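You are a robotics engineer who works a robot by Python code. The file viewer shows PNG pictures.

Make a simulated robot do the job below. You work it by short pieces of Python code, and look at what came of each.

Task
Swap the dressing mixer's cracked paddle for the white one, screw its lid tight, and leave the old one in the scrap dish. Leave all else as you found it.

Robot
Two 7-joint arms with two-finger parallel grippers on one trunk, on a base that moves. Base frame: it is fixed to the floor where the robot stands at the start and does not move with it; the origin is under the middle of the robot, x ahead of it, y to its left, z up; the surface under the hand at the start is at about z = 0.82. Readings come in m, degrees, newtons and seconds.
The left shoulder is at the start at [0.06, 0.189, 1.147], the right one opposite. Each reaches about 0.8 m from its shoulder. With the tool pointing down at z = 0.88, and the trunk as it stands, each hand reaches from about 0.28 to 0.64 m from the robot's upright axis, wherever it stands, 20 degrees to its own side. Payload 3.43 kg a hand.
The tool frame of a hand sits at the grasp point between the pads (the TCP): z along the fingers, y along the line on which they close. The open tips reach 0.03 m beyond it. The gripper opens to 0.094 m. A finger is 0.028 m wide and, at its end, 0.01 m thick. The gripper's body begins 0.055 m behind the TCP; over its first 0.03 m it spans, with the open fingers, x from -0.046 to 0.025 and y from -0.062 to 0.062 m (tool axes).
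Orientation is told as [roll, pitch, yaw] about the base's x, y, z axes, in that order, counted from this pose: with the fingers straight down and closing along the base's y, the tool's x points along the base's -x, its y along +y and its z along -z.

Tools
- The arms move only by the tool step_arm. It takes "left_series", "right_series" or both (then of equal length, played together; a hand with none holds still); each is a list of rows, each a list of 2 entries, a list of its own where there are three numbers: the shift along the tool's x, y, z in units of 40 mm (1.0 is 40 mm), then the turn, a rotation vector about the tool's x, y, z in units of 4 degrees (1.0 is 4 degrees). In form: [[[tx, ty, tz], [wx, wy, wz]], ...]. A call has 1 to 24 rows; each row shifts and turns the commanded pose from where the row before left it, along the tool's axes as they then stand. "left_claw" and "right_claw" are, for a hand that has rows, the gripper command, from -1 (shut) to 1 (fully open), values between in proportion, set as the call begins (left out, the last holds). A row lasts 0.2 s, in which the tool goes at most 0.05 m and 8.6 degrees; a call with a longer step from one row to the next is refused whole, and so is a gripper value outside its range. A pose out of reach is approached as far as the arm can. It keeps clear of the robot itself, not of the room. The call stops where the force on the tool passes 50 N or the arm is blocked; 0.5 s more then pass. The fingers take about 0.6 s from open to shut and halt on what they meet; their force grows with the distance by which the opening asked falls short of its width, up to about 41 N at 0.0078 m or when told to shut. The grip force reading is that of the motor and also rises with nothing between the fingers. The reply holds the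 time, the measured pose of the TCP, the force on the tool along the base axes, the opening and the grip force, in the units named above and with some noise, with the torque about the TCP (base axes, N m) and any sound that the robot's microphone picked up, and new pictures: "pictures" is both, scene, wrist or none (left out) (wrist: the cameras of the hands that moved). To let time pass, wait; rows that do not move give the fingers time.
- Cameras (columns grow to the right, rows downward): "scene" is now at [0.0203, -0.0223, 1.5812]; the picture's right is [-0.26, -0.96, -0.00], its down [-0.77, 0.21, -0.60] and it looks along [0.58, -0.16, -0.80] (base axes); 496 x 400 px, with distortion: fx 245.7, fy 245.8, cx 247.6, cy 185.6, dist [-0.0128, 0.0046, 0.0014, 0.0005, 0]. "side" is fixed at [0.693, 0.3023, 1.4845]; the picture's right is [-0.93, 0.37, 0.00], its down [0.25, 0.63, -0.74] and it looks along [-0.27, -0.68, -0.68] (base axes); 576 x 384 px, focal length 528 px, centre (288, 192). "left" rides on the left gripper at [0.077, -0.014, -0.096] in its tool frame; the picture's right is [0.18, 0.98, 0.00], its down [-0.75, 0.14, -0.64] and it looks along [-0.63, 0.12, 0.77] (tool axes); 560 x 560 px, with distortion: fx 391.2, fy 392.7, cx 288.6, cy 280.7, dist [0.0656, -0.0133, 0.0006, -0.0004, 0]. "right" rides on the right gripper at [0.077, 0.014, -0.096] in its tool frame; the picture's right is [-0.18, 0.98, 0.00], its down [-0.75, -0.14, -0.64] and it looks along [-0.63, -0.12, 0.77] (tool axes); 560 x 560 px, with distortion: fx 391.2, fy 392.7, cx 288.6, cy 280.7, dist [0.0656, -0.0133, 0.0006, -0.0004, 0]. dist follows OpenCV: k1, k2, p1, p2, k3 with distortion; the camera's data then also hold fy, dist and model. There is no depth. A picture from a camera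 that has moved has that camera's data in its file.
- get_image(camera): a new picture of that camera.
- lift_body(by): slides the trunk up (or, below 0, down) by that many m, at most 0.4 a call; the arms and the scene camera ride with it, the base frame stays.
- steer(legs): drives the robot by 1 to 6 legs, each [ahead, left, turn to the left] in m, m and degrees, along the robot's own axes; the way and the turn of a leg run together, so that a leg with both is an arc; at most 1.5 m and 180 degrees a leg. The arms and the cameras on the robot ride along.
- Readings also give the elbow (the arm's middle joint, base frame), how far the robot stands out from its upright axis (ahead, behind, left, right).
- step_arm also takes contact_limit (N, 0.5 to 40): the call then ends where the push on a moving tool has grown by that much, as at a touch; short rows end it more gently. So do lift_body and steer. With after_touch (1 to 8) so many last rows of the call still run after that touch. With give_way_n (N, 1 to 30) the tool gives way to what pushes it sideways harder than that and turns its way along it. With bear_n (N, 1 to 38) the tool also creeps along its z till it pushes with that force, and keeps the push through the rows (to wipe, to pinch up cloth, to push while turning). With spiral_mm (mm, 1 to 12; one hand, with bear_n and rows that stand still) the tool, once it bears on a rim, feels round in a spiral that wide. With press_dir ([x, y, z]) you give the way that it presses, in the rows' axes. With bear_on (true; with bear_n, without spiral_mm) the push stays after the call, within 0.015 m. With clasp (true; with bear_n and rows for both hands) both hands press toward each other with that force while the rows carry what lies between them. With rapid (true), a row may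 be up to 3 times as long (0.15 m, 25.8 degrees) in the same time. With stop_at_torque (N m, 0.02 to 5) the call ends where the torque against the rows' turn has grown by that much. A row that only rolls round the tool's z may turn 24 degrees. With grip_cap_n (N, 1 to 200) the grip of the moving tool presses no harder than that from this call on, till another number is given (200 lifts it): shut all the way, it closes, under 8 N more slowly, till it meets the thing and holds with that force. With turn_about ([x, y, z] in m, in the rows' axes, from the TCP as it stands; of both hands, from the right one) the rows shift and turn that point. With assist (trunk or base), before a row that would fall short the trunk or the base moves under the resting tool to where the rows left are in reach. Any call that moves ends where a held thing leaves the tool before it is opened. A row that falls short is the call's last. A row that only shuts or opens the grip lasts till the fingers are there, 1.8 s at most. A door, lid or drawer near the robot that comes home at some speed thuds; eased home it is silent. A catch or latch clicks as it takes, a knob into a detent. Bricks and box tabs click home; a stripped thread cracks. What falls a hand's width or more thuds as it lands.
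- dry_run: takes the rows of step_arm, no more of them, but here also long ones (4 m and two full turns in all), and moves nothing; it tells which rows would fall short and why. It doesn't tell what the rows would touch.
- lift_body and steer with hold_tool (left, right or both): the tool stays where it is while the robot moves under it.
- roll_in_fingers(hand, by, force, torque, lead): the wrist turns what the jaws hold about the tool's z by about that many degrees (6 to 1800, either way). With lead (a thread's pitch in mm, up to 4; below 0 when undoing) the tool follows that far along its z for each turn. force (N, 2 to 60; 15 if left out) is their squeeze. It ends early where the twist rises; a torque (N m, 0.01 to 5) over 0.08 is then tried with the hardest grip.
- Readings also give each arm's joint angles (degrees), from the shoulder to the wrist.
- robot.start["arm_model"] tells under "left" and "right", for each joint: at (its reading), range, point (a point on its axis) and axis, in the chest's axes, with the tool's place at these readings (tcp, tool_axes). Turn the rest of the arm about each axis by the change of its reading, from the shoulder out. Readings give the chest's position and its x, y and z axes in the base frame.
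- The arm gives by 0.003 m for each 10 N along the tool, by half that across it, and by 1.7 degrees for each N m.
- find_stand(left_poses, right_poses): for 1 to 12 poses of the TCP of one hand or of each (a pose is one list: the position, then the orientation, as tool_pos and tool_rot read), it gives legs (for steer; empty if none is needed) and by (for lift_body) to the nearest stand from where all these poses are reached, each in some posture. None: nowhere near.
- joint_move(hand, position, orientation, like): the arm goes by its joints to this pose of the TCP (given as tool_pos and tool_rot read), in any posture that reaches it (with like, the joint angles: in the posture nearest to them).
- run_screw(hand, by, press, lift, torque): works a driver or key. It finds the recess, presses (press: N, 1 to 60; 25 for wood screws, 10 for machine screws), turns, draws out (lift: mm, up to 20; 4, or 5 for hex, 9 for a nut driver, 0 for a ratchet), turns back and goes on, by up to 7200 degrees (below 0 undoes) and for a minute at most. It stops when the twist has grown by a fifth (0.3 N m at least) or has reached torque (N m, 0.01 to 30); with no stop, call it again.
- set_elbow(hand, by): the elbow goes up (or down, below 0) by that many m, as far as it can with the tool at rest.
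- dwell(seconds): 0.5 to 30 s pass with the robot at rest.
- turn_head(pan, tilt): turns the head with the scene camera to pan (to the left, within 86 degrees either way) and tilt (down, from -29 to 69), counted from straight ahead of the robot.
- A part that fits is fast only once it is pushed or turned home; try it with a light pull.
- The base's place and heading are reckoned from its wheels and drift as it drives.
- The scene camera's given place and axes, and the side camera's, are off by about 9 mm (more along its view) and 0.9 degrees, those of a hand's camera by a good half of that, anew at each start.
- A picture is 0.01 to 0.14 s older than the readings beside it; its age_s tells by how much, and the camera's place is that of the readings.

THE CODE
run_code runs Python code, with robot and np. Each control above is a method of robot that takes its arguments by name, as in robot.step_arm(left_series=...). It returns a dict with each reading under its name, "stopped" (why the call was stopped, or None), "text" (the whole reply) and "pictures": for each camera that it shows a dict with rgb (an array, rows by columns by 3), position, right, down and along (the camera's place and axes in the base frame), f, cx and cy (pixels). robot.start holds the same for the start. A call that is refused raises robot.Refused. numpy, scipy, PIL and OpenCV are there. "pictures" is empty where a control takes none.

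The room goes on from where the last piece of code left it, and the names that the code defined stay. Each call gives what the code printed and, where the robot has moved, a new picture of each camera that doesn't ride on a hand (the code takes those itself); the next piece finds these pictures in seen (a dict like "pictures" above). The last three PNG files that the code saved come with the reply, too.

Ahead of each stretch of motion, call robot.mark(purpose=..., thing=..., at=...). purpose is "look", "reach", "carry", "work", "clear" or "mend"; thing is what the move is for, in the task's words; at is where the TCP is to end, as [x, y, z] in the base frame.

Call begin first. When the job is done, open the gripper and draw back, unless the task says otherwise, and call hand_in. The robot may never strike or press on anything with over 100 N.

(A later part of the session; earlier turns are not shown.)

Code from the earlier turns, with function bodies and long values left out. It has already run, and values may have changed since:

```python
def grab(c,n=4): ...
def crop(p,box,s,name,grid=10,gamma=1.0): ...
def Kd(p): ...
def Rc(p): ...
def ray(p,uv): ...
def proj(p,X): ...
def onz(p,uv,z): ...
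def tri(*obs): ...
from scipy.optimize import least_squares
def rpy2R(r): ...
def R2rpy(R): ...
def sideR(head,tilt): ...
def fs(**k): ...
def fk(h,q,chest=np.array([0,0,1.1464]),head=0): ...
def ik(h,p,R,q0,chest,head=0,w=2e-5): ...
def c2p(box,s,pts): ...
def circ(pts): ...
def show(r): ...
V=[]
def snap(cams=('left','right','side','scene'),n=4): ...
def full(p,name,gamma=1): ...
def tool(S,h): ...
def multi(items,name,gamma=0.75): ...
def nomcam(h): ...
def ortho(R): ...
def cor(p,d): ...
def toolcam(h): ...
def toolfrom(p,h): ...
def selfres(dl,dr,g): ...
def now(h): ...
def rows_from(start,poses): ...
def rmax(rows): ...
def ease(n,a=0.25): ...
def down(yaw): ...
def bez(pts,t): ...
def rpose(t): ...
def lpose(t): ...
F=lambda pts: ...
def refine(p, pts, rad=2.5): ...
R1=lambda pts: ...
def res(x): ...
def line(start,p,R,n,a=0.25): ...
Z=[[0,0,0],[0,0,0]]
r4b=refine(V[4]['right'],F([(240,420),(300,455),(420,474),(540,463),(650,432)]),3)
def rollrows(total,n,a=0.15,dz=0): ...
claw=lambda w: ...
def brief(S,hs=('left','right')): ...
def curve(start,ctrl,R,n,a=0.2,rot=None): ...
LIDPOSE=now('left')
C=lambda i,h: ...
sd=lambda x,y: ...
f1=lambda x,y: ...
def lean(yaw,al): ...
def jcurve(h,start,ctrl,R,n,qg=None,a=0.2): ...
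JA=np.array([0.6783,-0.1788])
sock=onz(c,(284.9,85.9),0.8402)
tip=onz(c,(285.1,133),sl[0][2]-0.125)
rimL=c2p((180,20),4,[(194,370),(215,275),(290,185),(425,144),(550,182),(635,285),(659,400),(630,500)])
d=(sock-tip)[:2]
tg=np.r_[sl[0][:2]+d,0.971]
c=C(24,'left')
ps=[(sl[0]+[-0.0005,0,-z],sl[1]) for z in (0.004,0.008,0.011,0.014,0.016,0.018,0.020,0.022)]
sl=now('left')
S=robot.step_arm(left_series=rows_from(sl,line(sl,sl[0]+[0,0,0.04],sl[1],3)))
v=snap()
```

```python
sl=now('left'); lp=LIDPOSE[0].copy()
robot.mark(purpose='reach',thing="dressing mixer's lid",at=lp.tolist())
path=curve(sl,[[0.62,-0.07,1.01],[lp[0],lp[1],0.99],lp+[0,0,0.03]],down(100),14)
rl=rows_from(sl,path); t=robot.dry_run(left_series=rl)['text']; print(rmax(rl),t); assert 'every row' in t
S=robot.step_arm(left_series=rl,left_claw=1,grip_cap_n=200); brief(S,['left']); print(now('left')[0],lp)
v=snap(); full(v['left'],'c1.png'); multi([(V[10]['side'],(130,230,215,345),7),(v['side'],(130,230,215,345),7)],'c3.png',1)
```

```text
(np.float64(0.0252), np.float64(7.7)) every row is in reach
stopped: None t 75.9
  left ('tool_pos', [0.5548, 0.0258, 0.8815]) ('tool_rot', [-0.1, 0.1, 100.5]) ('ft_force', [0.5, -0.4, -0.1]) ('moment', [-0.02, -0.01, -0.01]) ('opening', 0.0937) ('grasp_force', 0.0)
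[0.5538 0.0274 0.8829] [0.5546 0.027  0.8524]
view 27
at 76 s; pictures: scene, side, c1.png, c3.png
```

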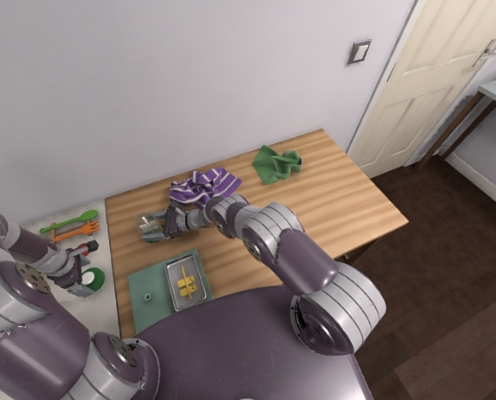

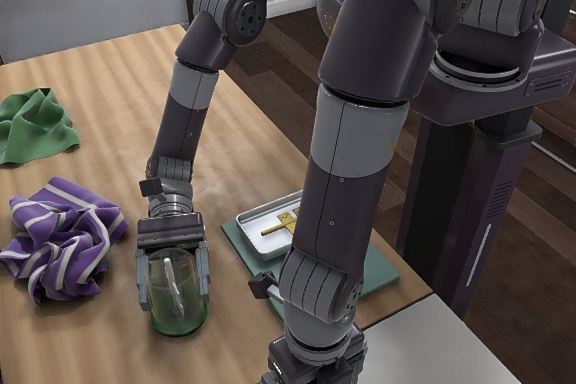

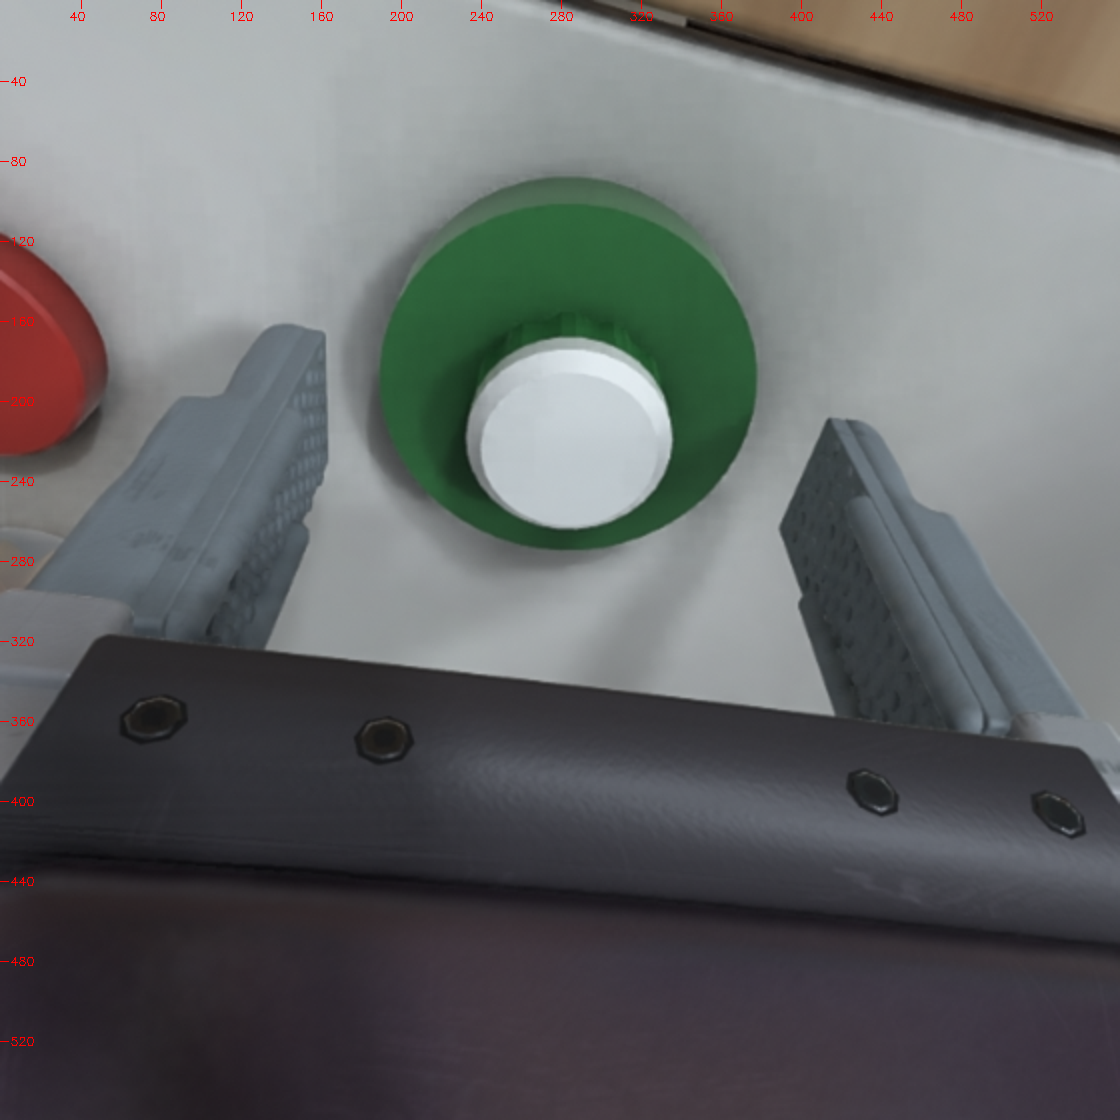

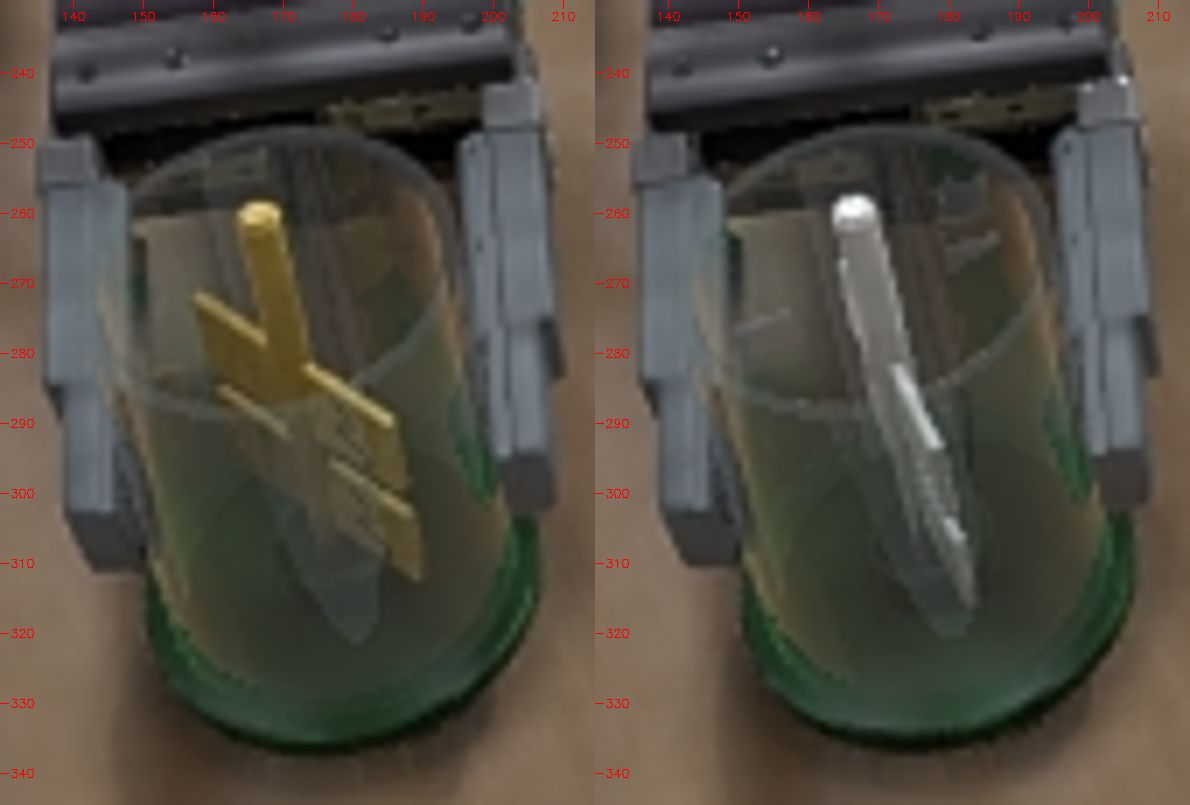

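```python
pts=refine(V[27]['left'],F([(380,378),(400,305),(460,235),(560,203),(660,228),(730,295),(757,378),(735,460),(670,525),(570,550),(470,525),(403,458)]),3)
cc,r_=circ([onz(C(27,'left'),uv,0.8385) for uv in pts]); print(cc,r_)
sl=now('left'); assert np.linalg.norm(cc-lp[:2])<0.003
S=robot.step_arm(left_series=rows_from(sl,line(sl,[cc[0],cc[1],0.8535],down(100),4)),contact_limit=5); brief(S,['left'])
S=robot.step_arm(left_series=[Z],left_claw=-1); brief(S,['left']); sl=now('left'); print(sl[0])
v=snap()
assert 0.075<S['left_opening']<0.08
robot.mark(purpose='carry',thing="dressing mixer's lid",at=[0.678,-0.18,0.954])
path=curve(sl,[[sl[0][0],sl[0][1],1.0],[0.60,-0.05,1.025],[0.678,-0.18,0.99]],down(162),14)
print(np.array([np.r_[p,np.linalg.norm(p[:2]-JA)] for p,R in path]))
assert all(p[2]-0.033>0.95 for p,R in path if np.linalg.norm(p[:2]-JA)<0.12)
rl=rows_from(sl,path); t=robot.dry_run(left_series=rl)['text']; print(rmax(rl),t); assert 'every row' in t
S=robot.step_arm(left_series=rl); brief(S); print(now('left')[0],now('right')[0],S['left_joint angles'])
v=snap(); multi([(V[9]['left'],(150,20,430,330),2),(v['left'],(150,20,430,330),2)],'c1.png',1); full(v['right'],'c2.png'); multi([(V[9]['side'],(120,200,215,345),6),(v['side'],(120,200,215,345),6)],'c3.png',1)
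```

```text
[0.5548 0.0277] 0.03911318344578927
stopped: None t 77.8
  left ('tool_pos', [0.5561, 0.0258, 0.8538]) ('tool_rot', [0.2, -0.2, 99.8]) ('ft_force', [-0.2, -0.4, -0.7]) ('moment', [0.0, -0.02, -0.01]) ('opening', 0.0937) ('grasp_force', 0.0)
stopped: None t 78.8
  left ('tool_pos', [0.5558, 0.0261, 0.8536]) ('tool_rot', [-0.1, -0.1, 99.8]) ('ft_force', [0.5, -0.1, 1.5]) ('mean force', [0.1, 0.07, 0.26]) ('moment', [0.03, 0.02, -0.01]) ('opening', 0.0775) ('grasp_force', 40.5)
[0.5543 0.0262 0.8543]
view 28
[[ 0.5544  0.0261  0.8636  0.2395]
 [ 0.555   0.0251  0.8829  0.2383]
 [ 0.5572  0.0214  0.9107  0.234 ]
 [ 0.5616  0.014   0.9374  0.2254]
 [ 0.5689  0.0019  0.9617  0.2112]
 [ 0.5793 -0.0155  0.9811  0.191 ]
 [ 0.5921 -0.0368  0.9942  0.1662]
 [ 0.606  -0.0601  1.0014  0.139 ]
 [ 0.6205 -0.0841  1.004   0.111 ]
 [ 0.6349 -0.1082  1.0033  0.0828]
 [ 0.6493 -0.1322  1.0005  0.0548]
 [ 0.6636 -0.156   0.9959  0.0271]
 [ 0.6734 -0.1723  0.992   0.0082]
 [ 0.678  -0.18    0.99    0.0012]]
(np.float64(0.0281), np.float64(5.2)) every row is in reach
stopped: None t 82.0
  left ('tool_pos', [0.6784, -0.1795, 0.9865]) ('tool_rot', [-0.3, -0.2, 161.9]) ('ft_force', [0.4, 0.3, -0.1]) ('moment', [0.02, -0.04, 0.03]) ('opening', 0.0775) ('grasp_force', 41.3)
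  right ('tool_pos', [0.6751, -0.1943, 0.8718]) ('tool_rot', [-0.7, 78.1, -102.5]) ('ft_force', [0.3, 0.1, 0.6]) ('moment', [0.13, -0.03, -0.01]) ('opening', 0.0717) ('grasp_force', 40.5)
[ 0.6779 -0.1808  0.9882] [ 0.6746 -0.1934  0.8728] [1.6, 40.9, 23.0, 80.9, -0.8, 35.2, 160.9]
view 29
at 82 s; pictures: scene, side, c1.png, c2.png, c3.png
```

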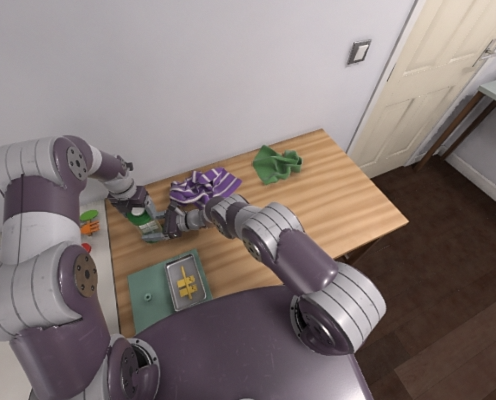

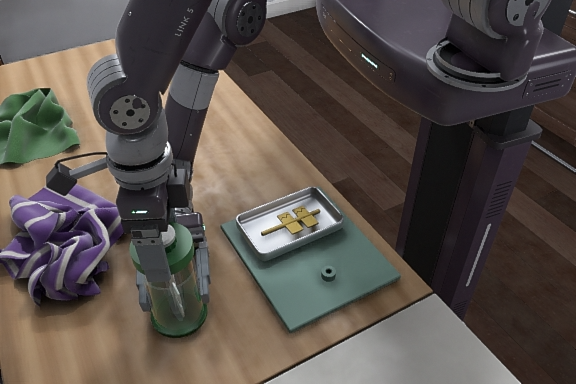

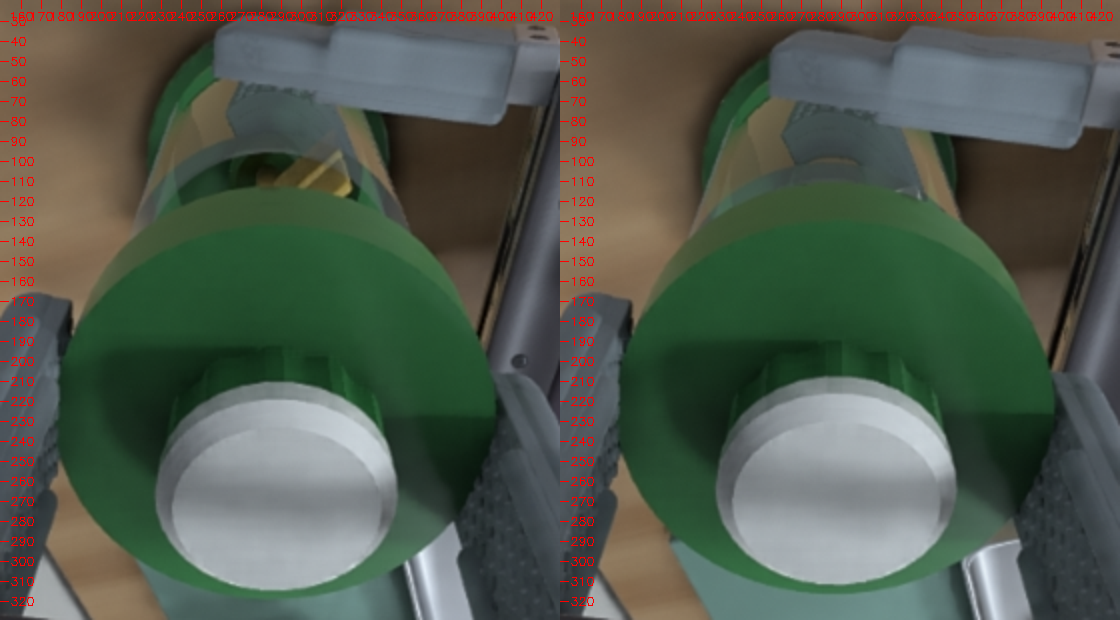

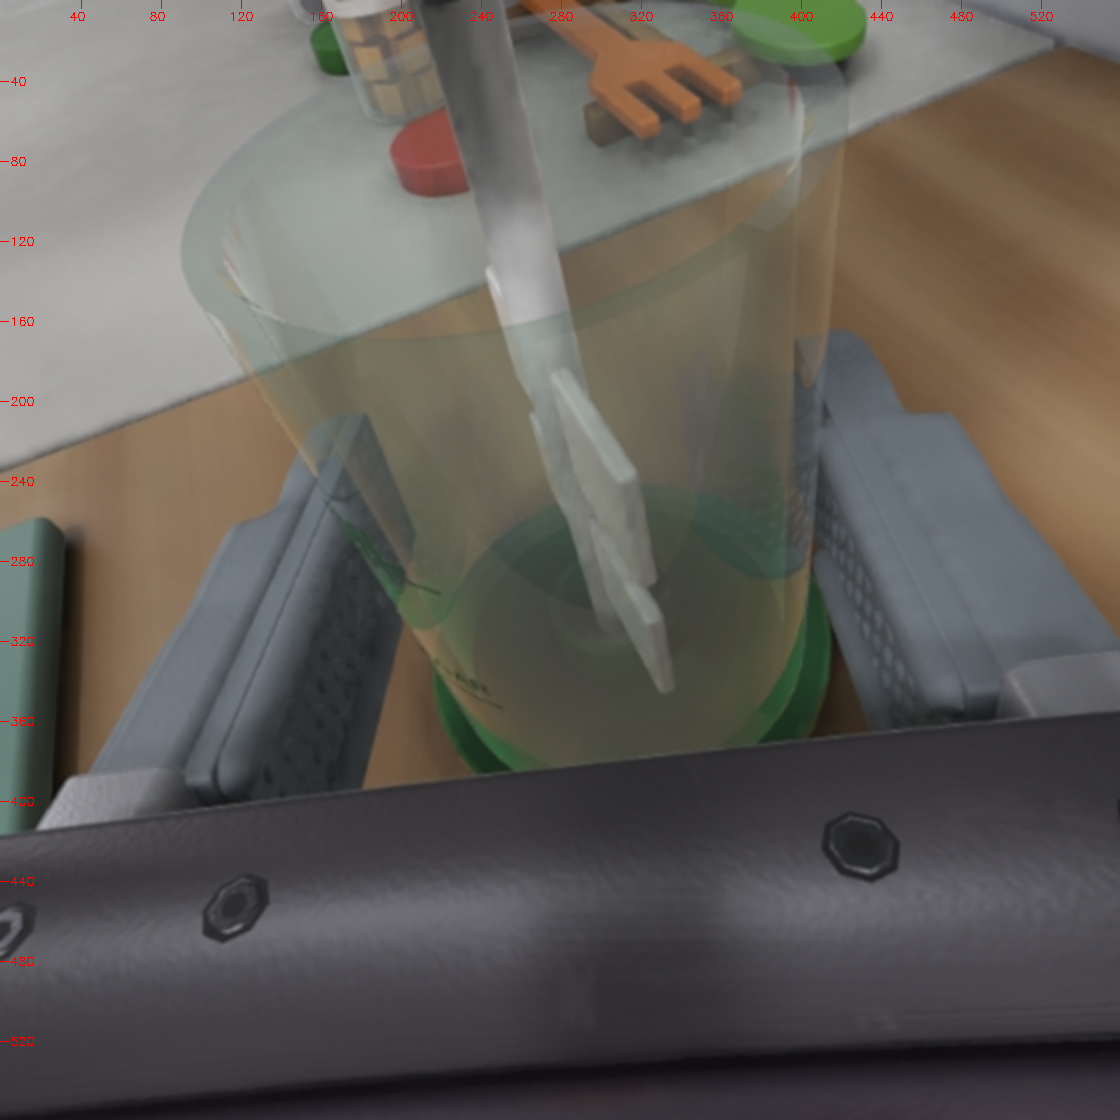

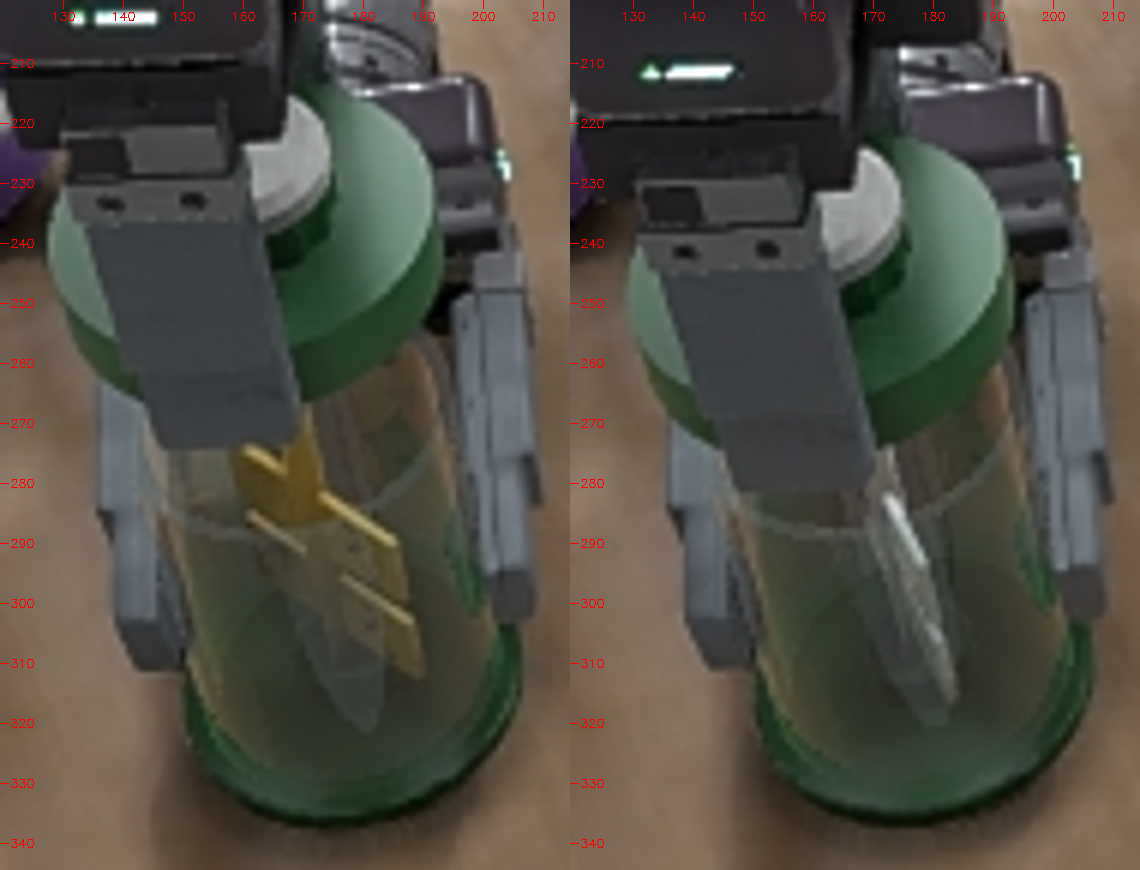

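```python
sl=now('left')
S=robot.step_arm(left_series=rows_from(sl,curve(sl,[[0.6778,-0.1800,0.98],[0.6778,-0.1800,0.9625]],down(162),4)),contact_limit=3); brief(S); sl=now('left'); print(sl[0],R2rpy(sl[1]))
v=snap(); multi([(V[8]['left'],(170,30,410,330),2),(v['left'],(170,30,410,330),2)],'c1.png',1); multi([(V[8]['right'],(260,0,480,260),3),(v['right'],(260,0,480,260),3)],'c2.png',1); multi([(V[8]['side'],(120,220,215,345),6),(v['side'],(120,220,215,345),6)],'c3.png',1)
```

```text
stopped: None t 83.4
  left ('tool_pos', [0.6791, -0.1785, 0.9607]) ('tool_rot', [0.2, 0.3, 162.4]) ('ft_force', [0.3, 0.6, -0.8]) ('moment', [-0.01, 0.03, 0.01]) ('opening', 0.0775) ('grasp_force', 41.1)
  right ('tool_pos', [0.6751, -0.1944, 0.8718]) ('tool_rot', [-0.7, 78.1, -102.5]) ('ft_force', [-0.3, 0.7, 1.3]) ('moment', [0.15, -0.01, 0.06]) ('opening', 0.0717) ('grasp_force', 40.9)
[ 0.6795 -0.1792  0.9629] [  0.2182   0.3441 162.2491]
view 30
at 83 s; pictures: scene, side, c1.png, c2.png, c3.png
```

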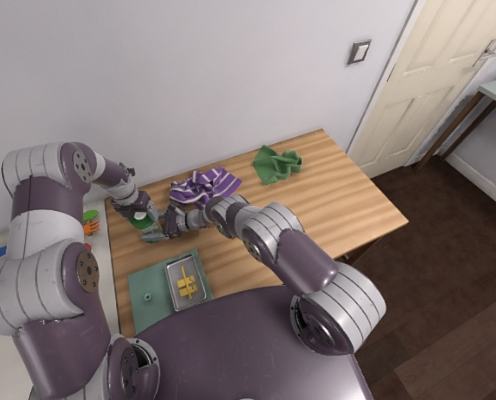

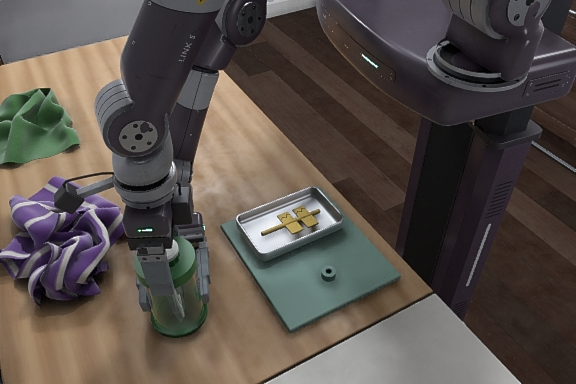

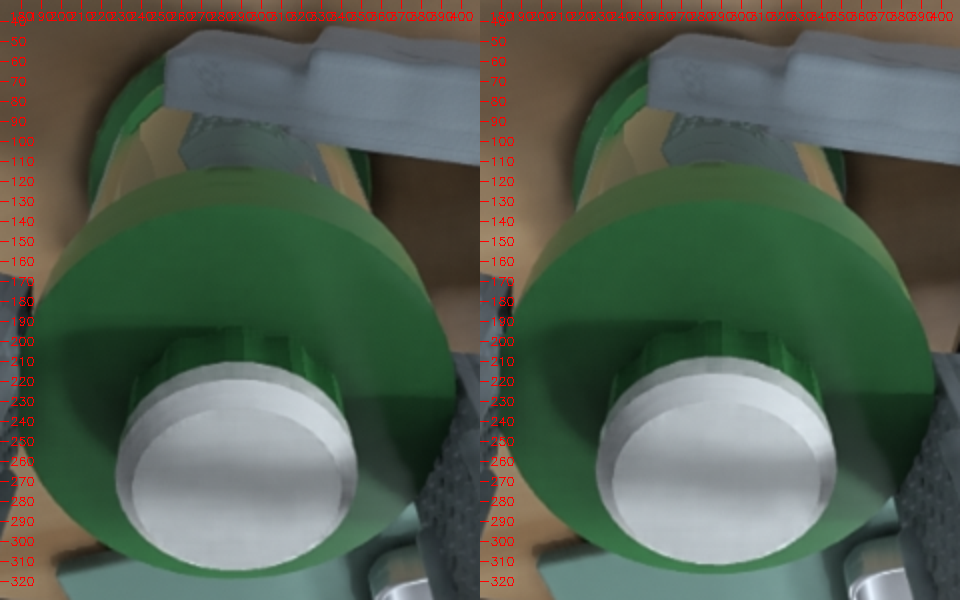

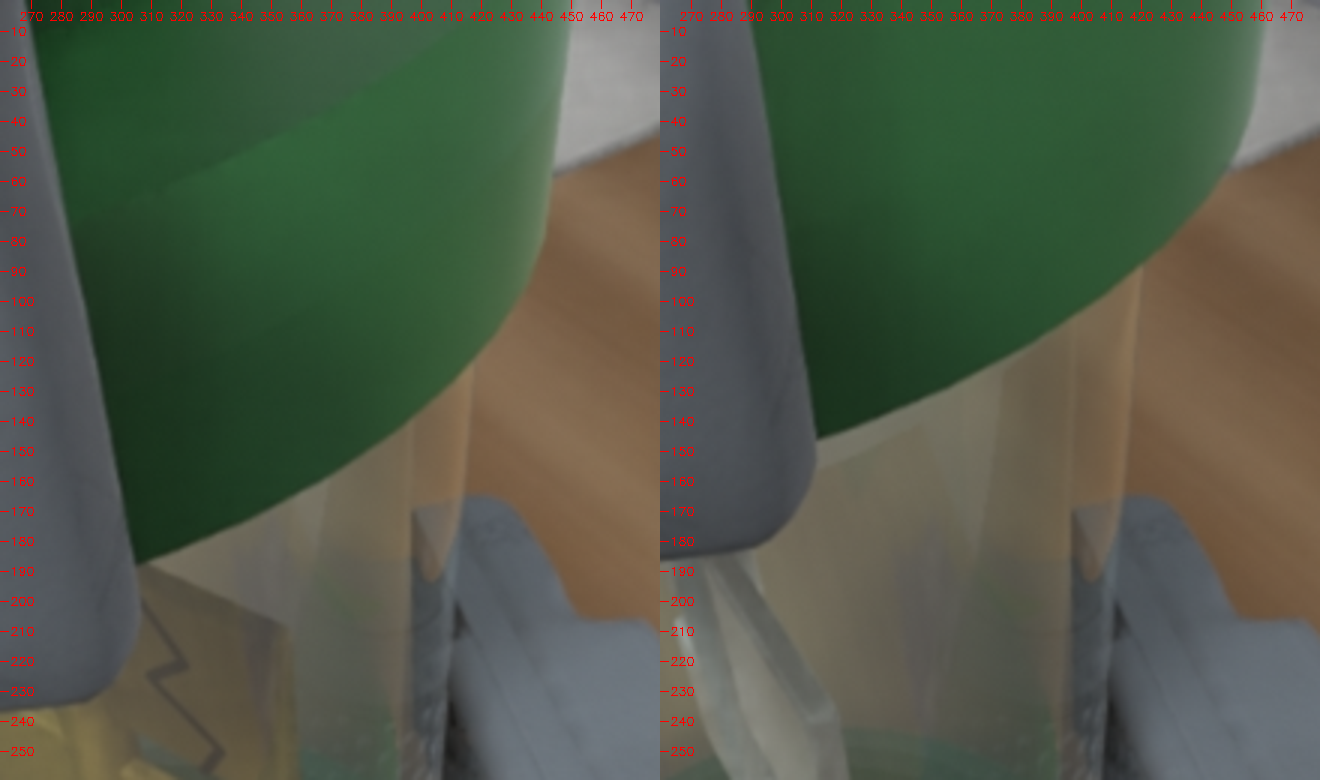

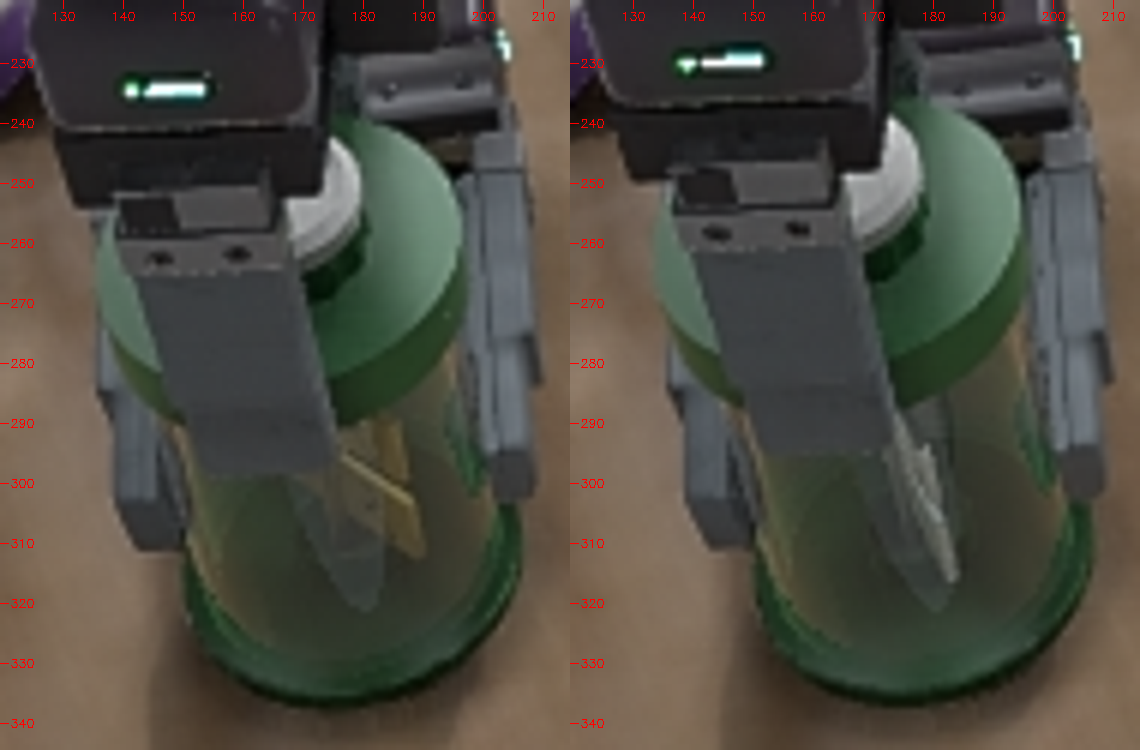

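```python
def fitz(c,pts,r=0.0387):
    s=least_squares(lambda x:[np.linalg.norm(onz(c,uv,x[2])[:2]-x[:2])-r for uv in pts],[0.678,-0.18,0.92],x_scale=0.001); return s.x
a8=refine(V[8]['right'],c2p((260,0),3,[(150,560),(250,517),(350,462),(440,400),(510,320),(540,255)]),2)
a30=refine(V[30]['right'],c2p((260,0),3,[(170,436),(260,400),(370,342),(470,277),(545,203),(585,135)]),2)
c=C(30,'right'); x4,x8,x30=fitz(c,r4b),fitz(c,a8),fitz(c,a30); print(x4,x8,x30)
sl=now('left'); d=np.array([-0.0014,-0.0006])
ps=[(sl[0]+[d[0],d[1],-z],down(162)) for z in (0.002,0.004,0.006,0.008,0.0095,0.011,0.0125,0.014)]
S=robot.step_arm(left_series=rows_from(sl,ps),contact_limit=4); brief(S); print(now('left')[0])
v=snap(); multi([(V[6]['right'],(260,0,480,300),2),(V[8]['right'],(260,0,480,300),2),(v['right'],(260,0,480,300),2)],'c2.png',1); multi([(V[8]['side'],(120,220,215,345),6),(v['side'],(120,220,215,345),6)],'c3.png',1)
```

```text
[ 0.6775 -0.1795  0.9149] [ 0.6769 -0.1813  0.9236] [ 0.6793 -0.1803  0.9296]
stopped: stopped in row 5 (left hand): the force on the tool changed by as much as was asked; the commanded pose now lies on the row's line, as far along as the tool got t 85.0
  left ('tool_pos', [0.6767, -0.1809, 0.9566]) ('tool_rot', [-0.5, -0.2, 161.8]) ('ft_force', [-0.1, 0.5, -1.1]) ('moment', [0.01, -0.01, -0.01]) ('opening', 0.0775) ('grasp_force', 40.7)
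  right ('tool_pos', [0.6752, -0.1945, 0.8718]) ('tool_rot', [-0.5, 78.1, -102.3]) ('ft_force', [1.9, -0.4, 0.7]) ('moment', [-0.07, 0.02, 0.05]) ('opening', 0.0717) ('grasp_force', 41.3)
  * stopped in row 5 (left hand) the force on the tool changed by as much as was asked; the commanded pose now lies on the row's line, as far along as the tool got
[ 0.677  -0.1803  0.9564]
view 31
at 85 s; pictures: scene, side, c2.png, c3.png
```

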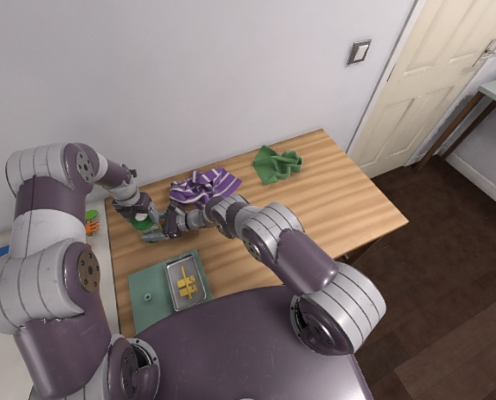

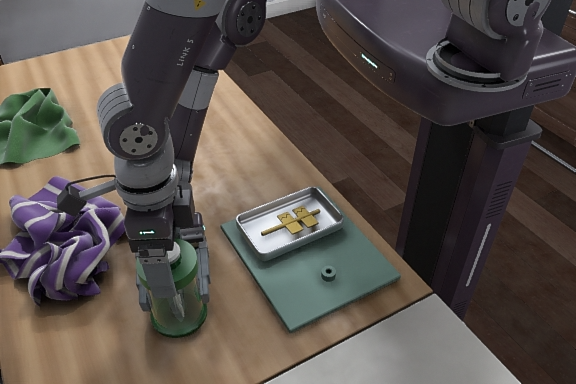

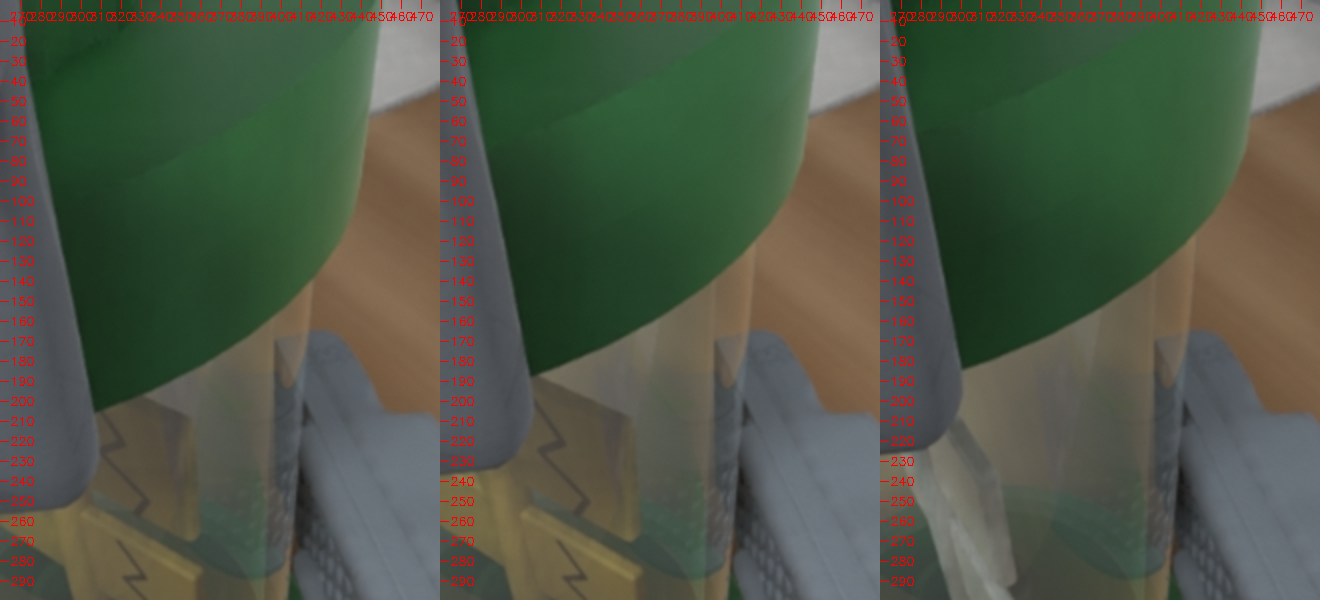

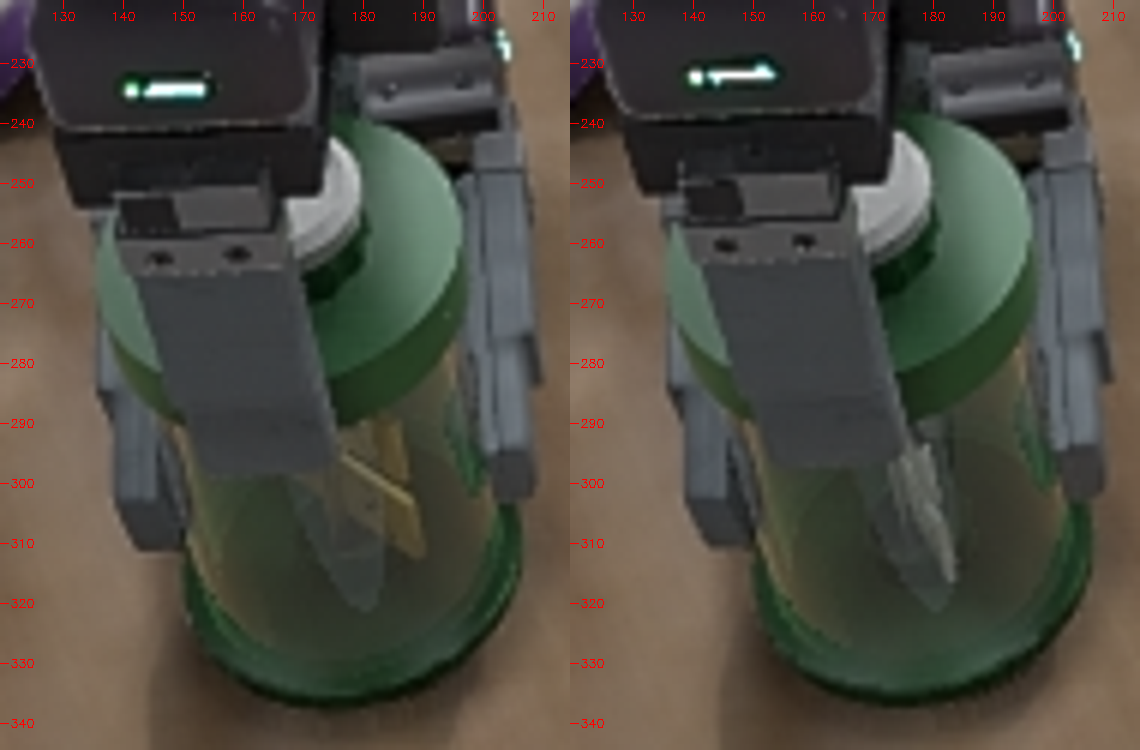

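```python
robot.mark(purpose='work',thing="dressing mixer's lid",at=[0.6775,-0.18,0.948])
S=robot.step_arm(left_series=rollrows(322,20),bear_n=5,stop_at_torque=0.6); brief(S); print(now('left')[0],now('right')[0])
v=snap(); multi([(V[5]['right'],(20,0,360,330),2),(v['right'],(20,0,360,330),2)],'c2.png',1); multi([(V[5]['side'],(120,220,215,345),6),(v['side'],(120,220,215,345),6)],'c3.png',1)
```

```text
stopped: None t 89.4
  left ('tool_pos', [0.6779, -0.181, 0.9503]) ('tool_rot', [-0.3, 0.0, -160.3]) ('ft_force', [0.6, 0.9, 3.0]) ('moment', [-0.06, -0.01, 0.04]) ('opening', 0.0775) ('grasp_force', 40.7)
  right ('tool_pos', [0.675, -0.1947, 0.8718]) ('tool_rot', [-0.5, 78.1, -102.4]) ('ft_force', [-1.6, -0.6, 0.4]) ('moment', [0.21, -0.08, -0.05]) ('opening', 0.0717) ('grasp_force', 40.9)
[ 0.6777 -0.1803  0.9507] [ 0.6744 -0.1937  0.8728]
view 32
at 89 s; pictures: scene, side, c2.png, c3.png
```

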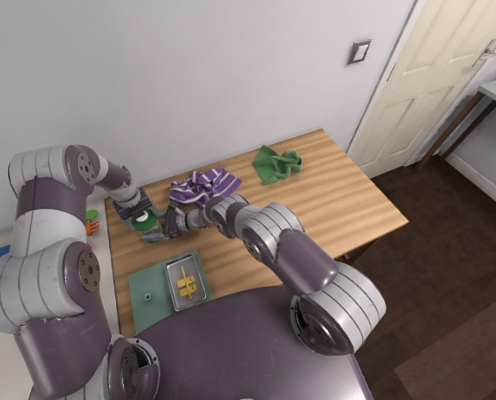

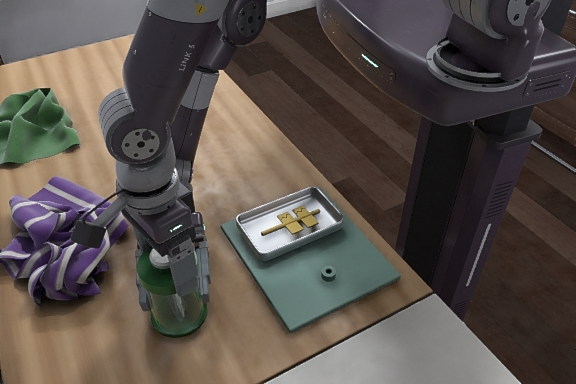

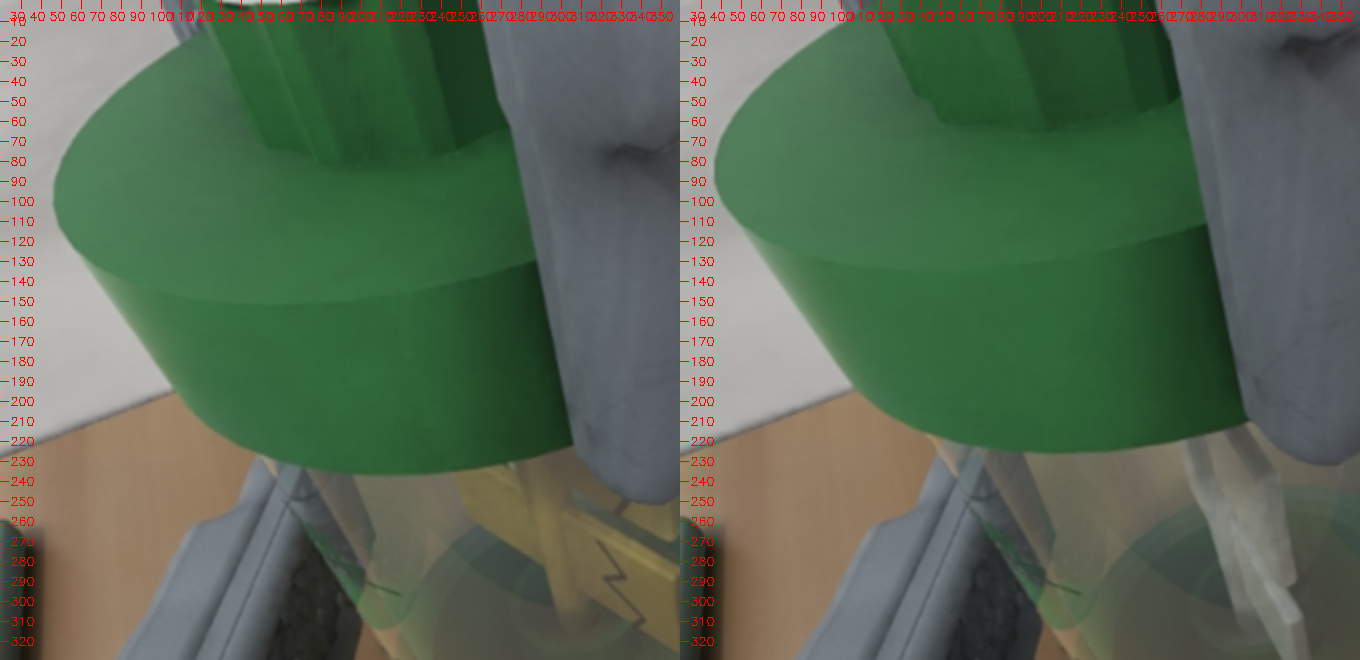

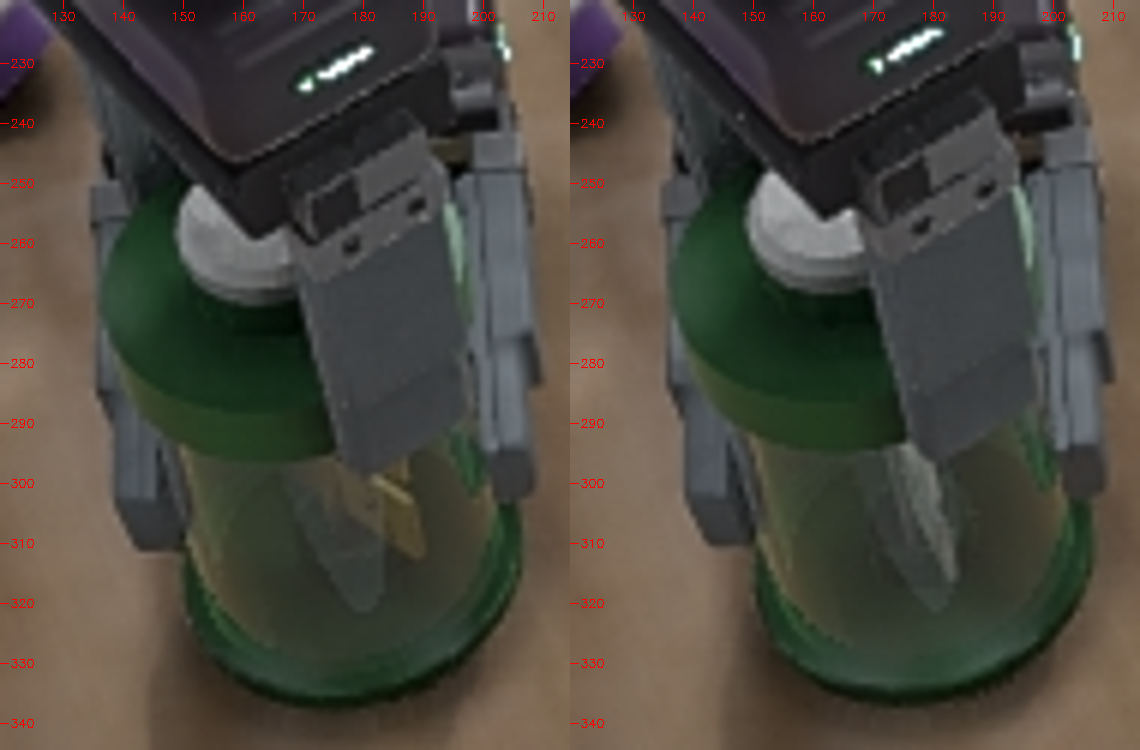

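```python
S=robot.step_arm(left_series=[Z],left_claw=claw(0.088))
S=robot.step_arm(left_series=rollrows(-290,14,0.1)); brief(S,['left'])
assert not S['stopped']
S=robot.step_arm(left_series=[Z],left_claw=-1); brief(S); print(now('left')[0])
rows=[[[0,0,0],[0,0,a/4]] for a in [10]+[20]*7+[16,12,8]+[7]*13]
S=robot.step_arm(left_series=rows,bear_n=4,stop_at_torque=0.7); brief(S); print(now('left')[0],now('right')[0])
v=snap(); multi([(V[5]['right'],(20,0,460,380),2)],'c1.png',1);multi([(v['right'],(20,0,460,380),2)],'c2.png',1); multi([(V[5]['side'],(120,220,215,345),6),(v['side'],(120,220,215,345),6)],'c3.png',1)
```

```text
stopped: None t 93.3
  left ('tool_pos', [0.6773, -0.1804, 0.9487]) ('tool_rot', [0.1, -0.5, 130.1]) ('ft_force', [0.0, -0.2, -0.7]) ('moment', [0.0, -0.01, 0.02]) ('opening', 0.0884) ('grasp_force', 0.0)
stopped: None t 94.3
  left ('tool_pos', [0.6784, -0.1809, 0.9493]) ('tool_rot', [0.1, -0.5, 130.0]) ('ft_force', [0.7, -0.7, 0.7]) ('mean force', [0.68, 0.05, 0.14]) ('moment', [0.03, -0.07, 0.01]) ('opening', 0.0777) ('grasp_force', 41.0)
  right ('tool_pos', [0.6751, -0.1947, 0.8718]) ('tool_rot', [-0.5, 78.1, -102.3]) ('ft_force', [-0.6, 0.9, 0.9]) ('mean force', [-0.61, -0.6, 0.93]) ('moment', [0.02, 0.04, 0.05]) ('opening', 0.0717) ('grasp_force', 40.8)
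[ 0.6775 -0.1792  0.9492]
stopped: stopped in row 19 (left hand): the torque grew by the amount asked; the commanded pose is now the measured one t 98.8
  left ('tool_pos', [0.6778, -0.1801, 0.9448]) ('tool_rot', [-0.1, 0.0, -104.6]) ('ft_force', [1.5, 0.5, 0.6]) ('moment', [-0.02, -0.03, 0.08]) ('opening', 0.0777) ('grasp_force', 41.1)
  right ('tool_pos', [0.6753, -0.195, 0.8718]) ('tool_rot', [-0.5, 78.2, -103.1]) ('ft_force', [0.2, -0.3, 1.1]) ('moment', [0.04, -0.04, -0.03]) ('opening', 0.0717) ('grasp_force', 40.7)
  * stopped in row 19 (left hand) the torque grew by the amount asked; the commanded pose is now the measured one
[ 0.6776 -0.1791  0.9467] [ 0.6754 -0.1946  0.8725]
view 33
at 99 s; pictures: scene, side, c1.png, c2.png, c3.png
```

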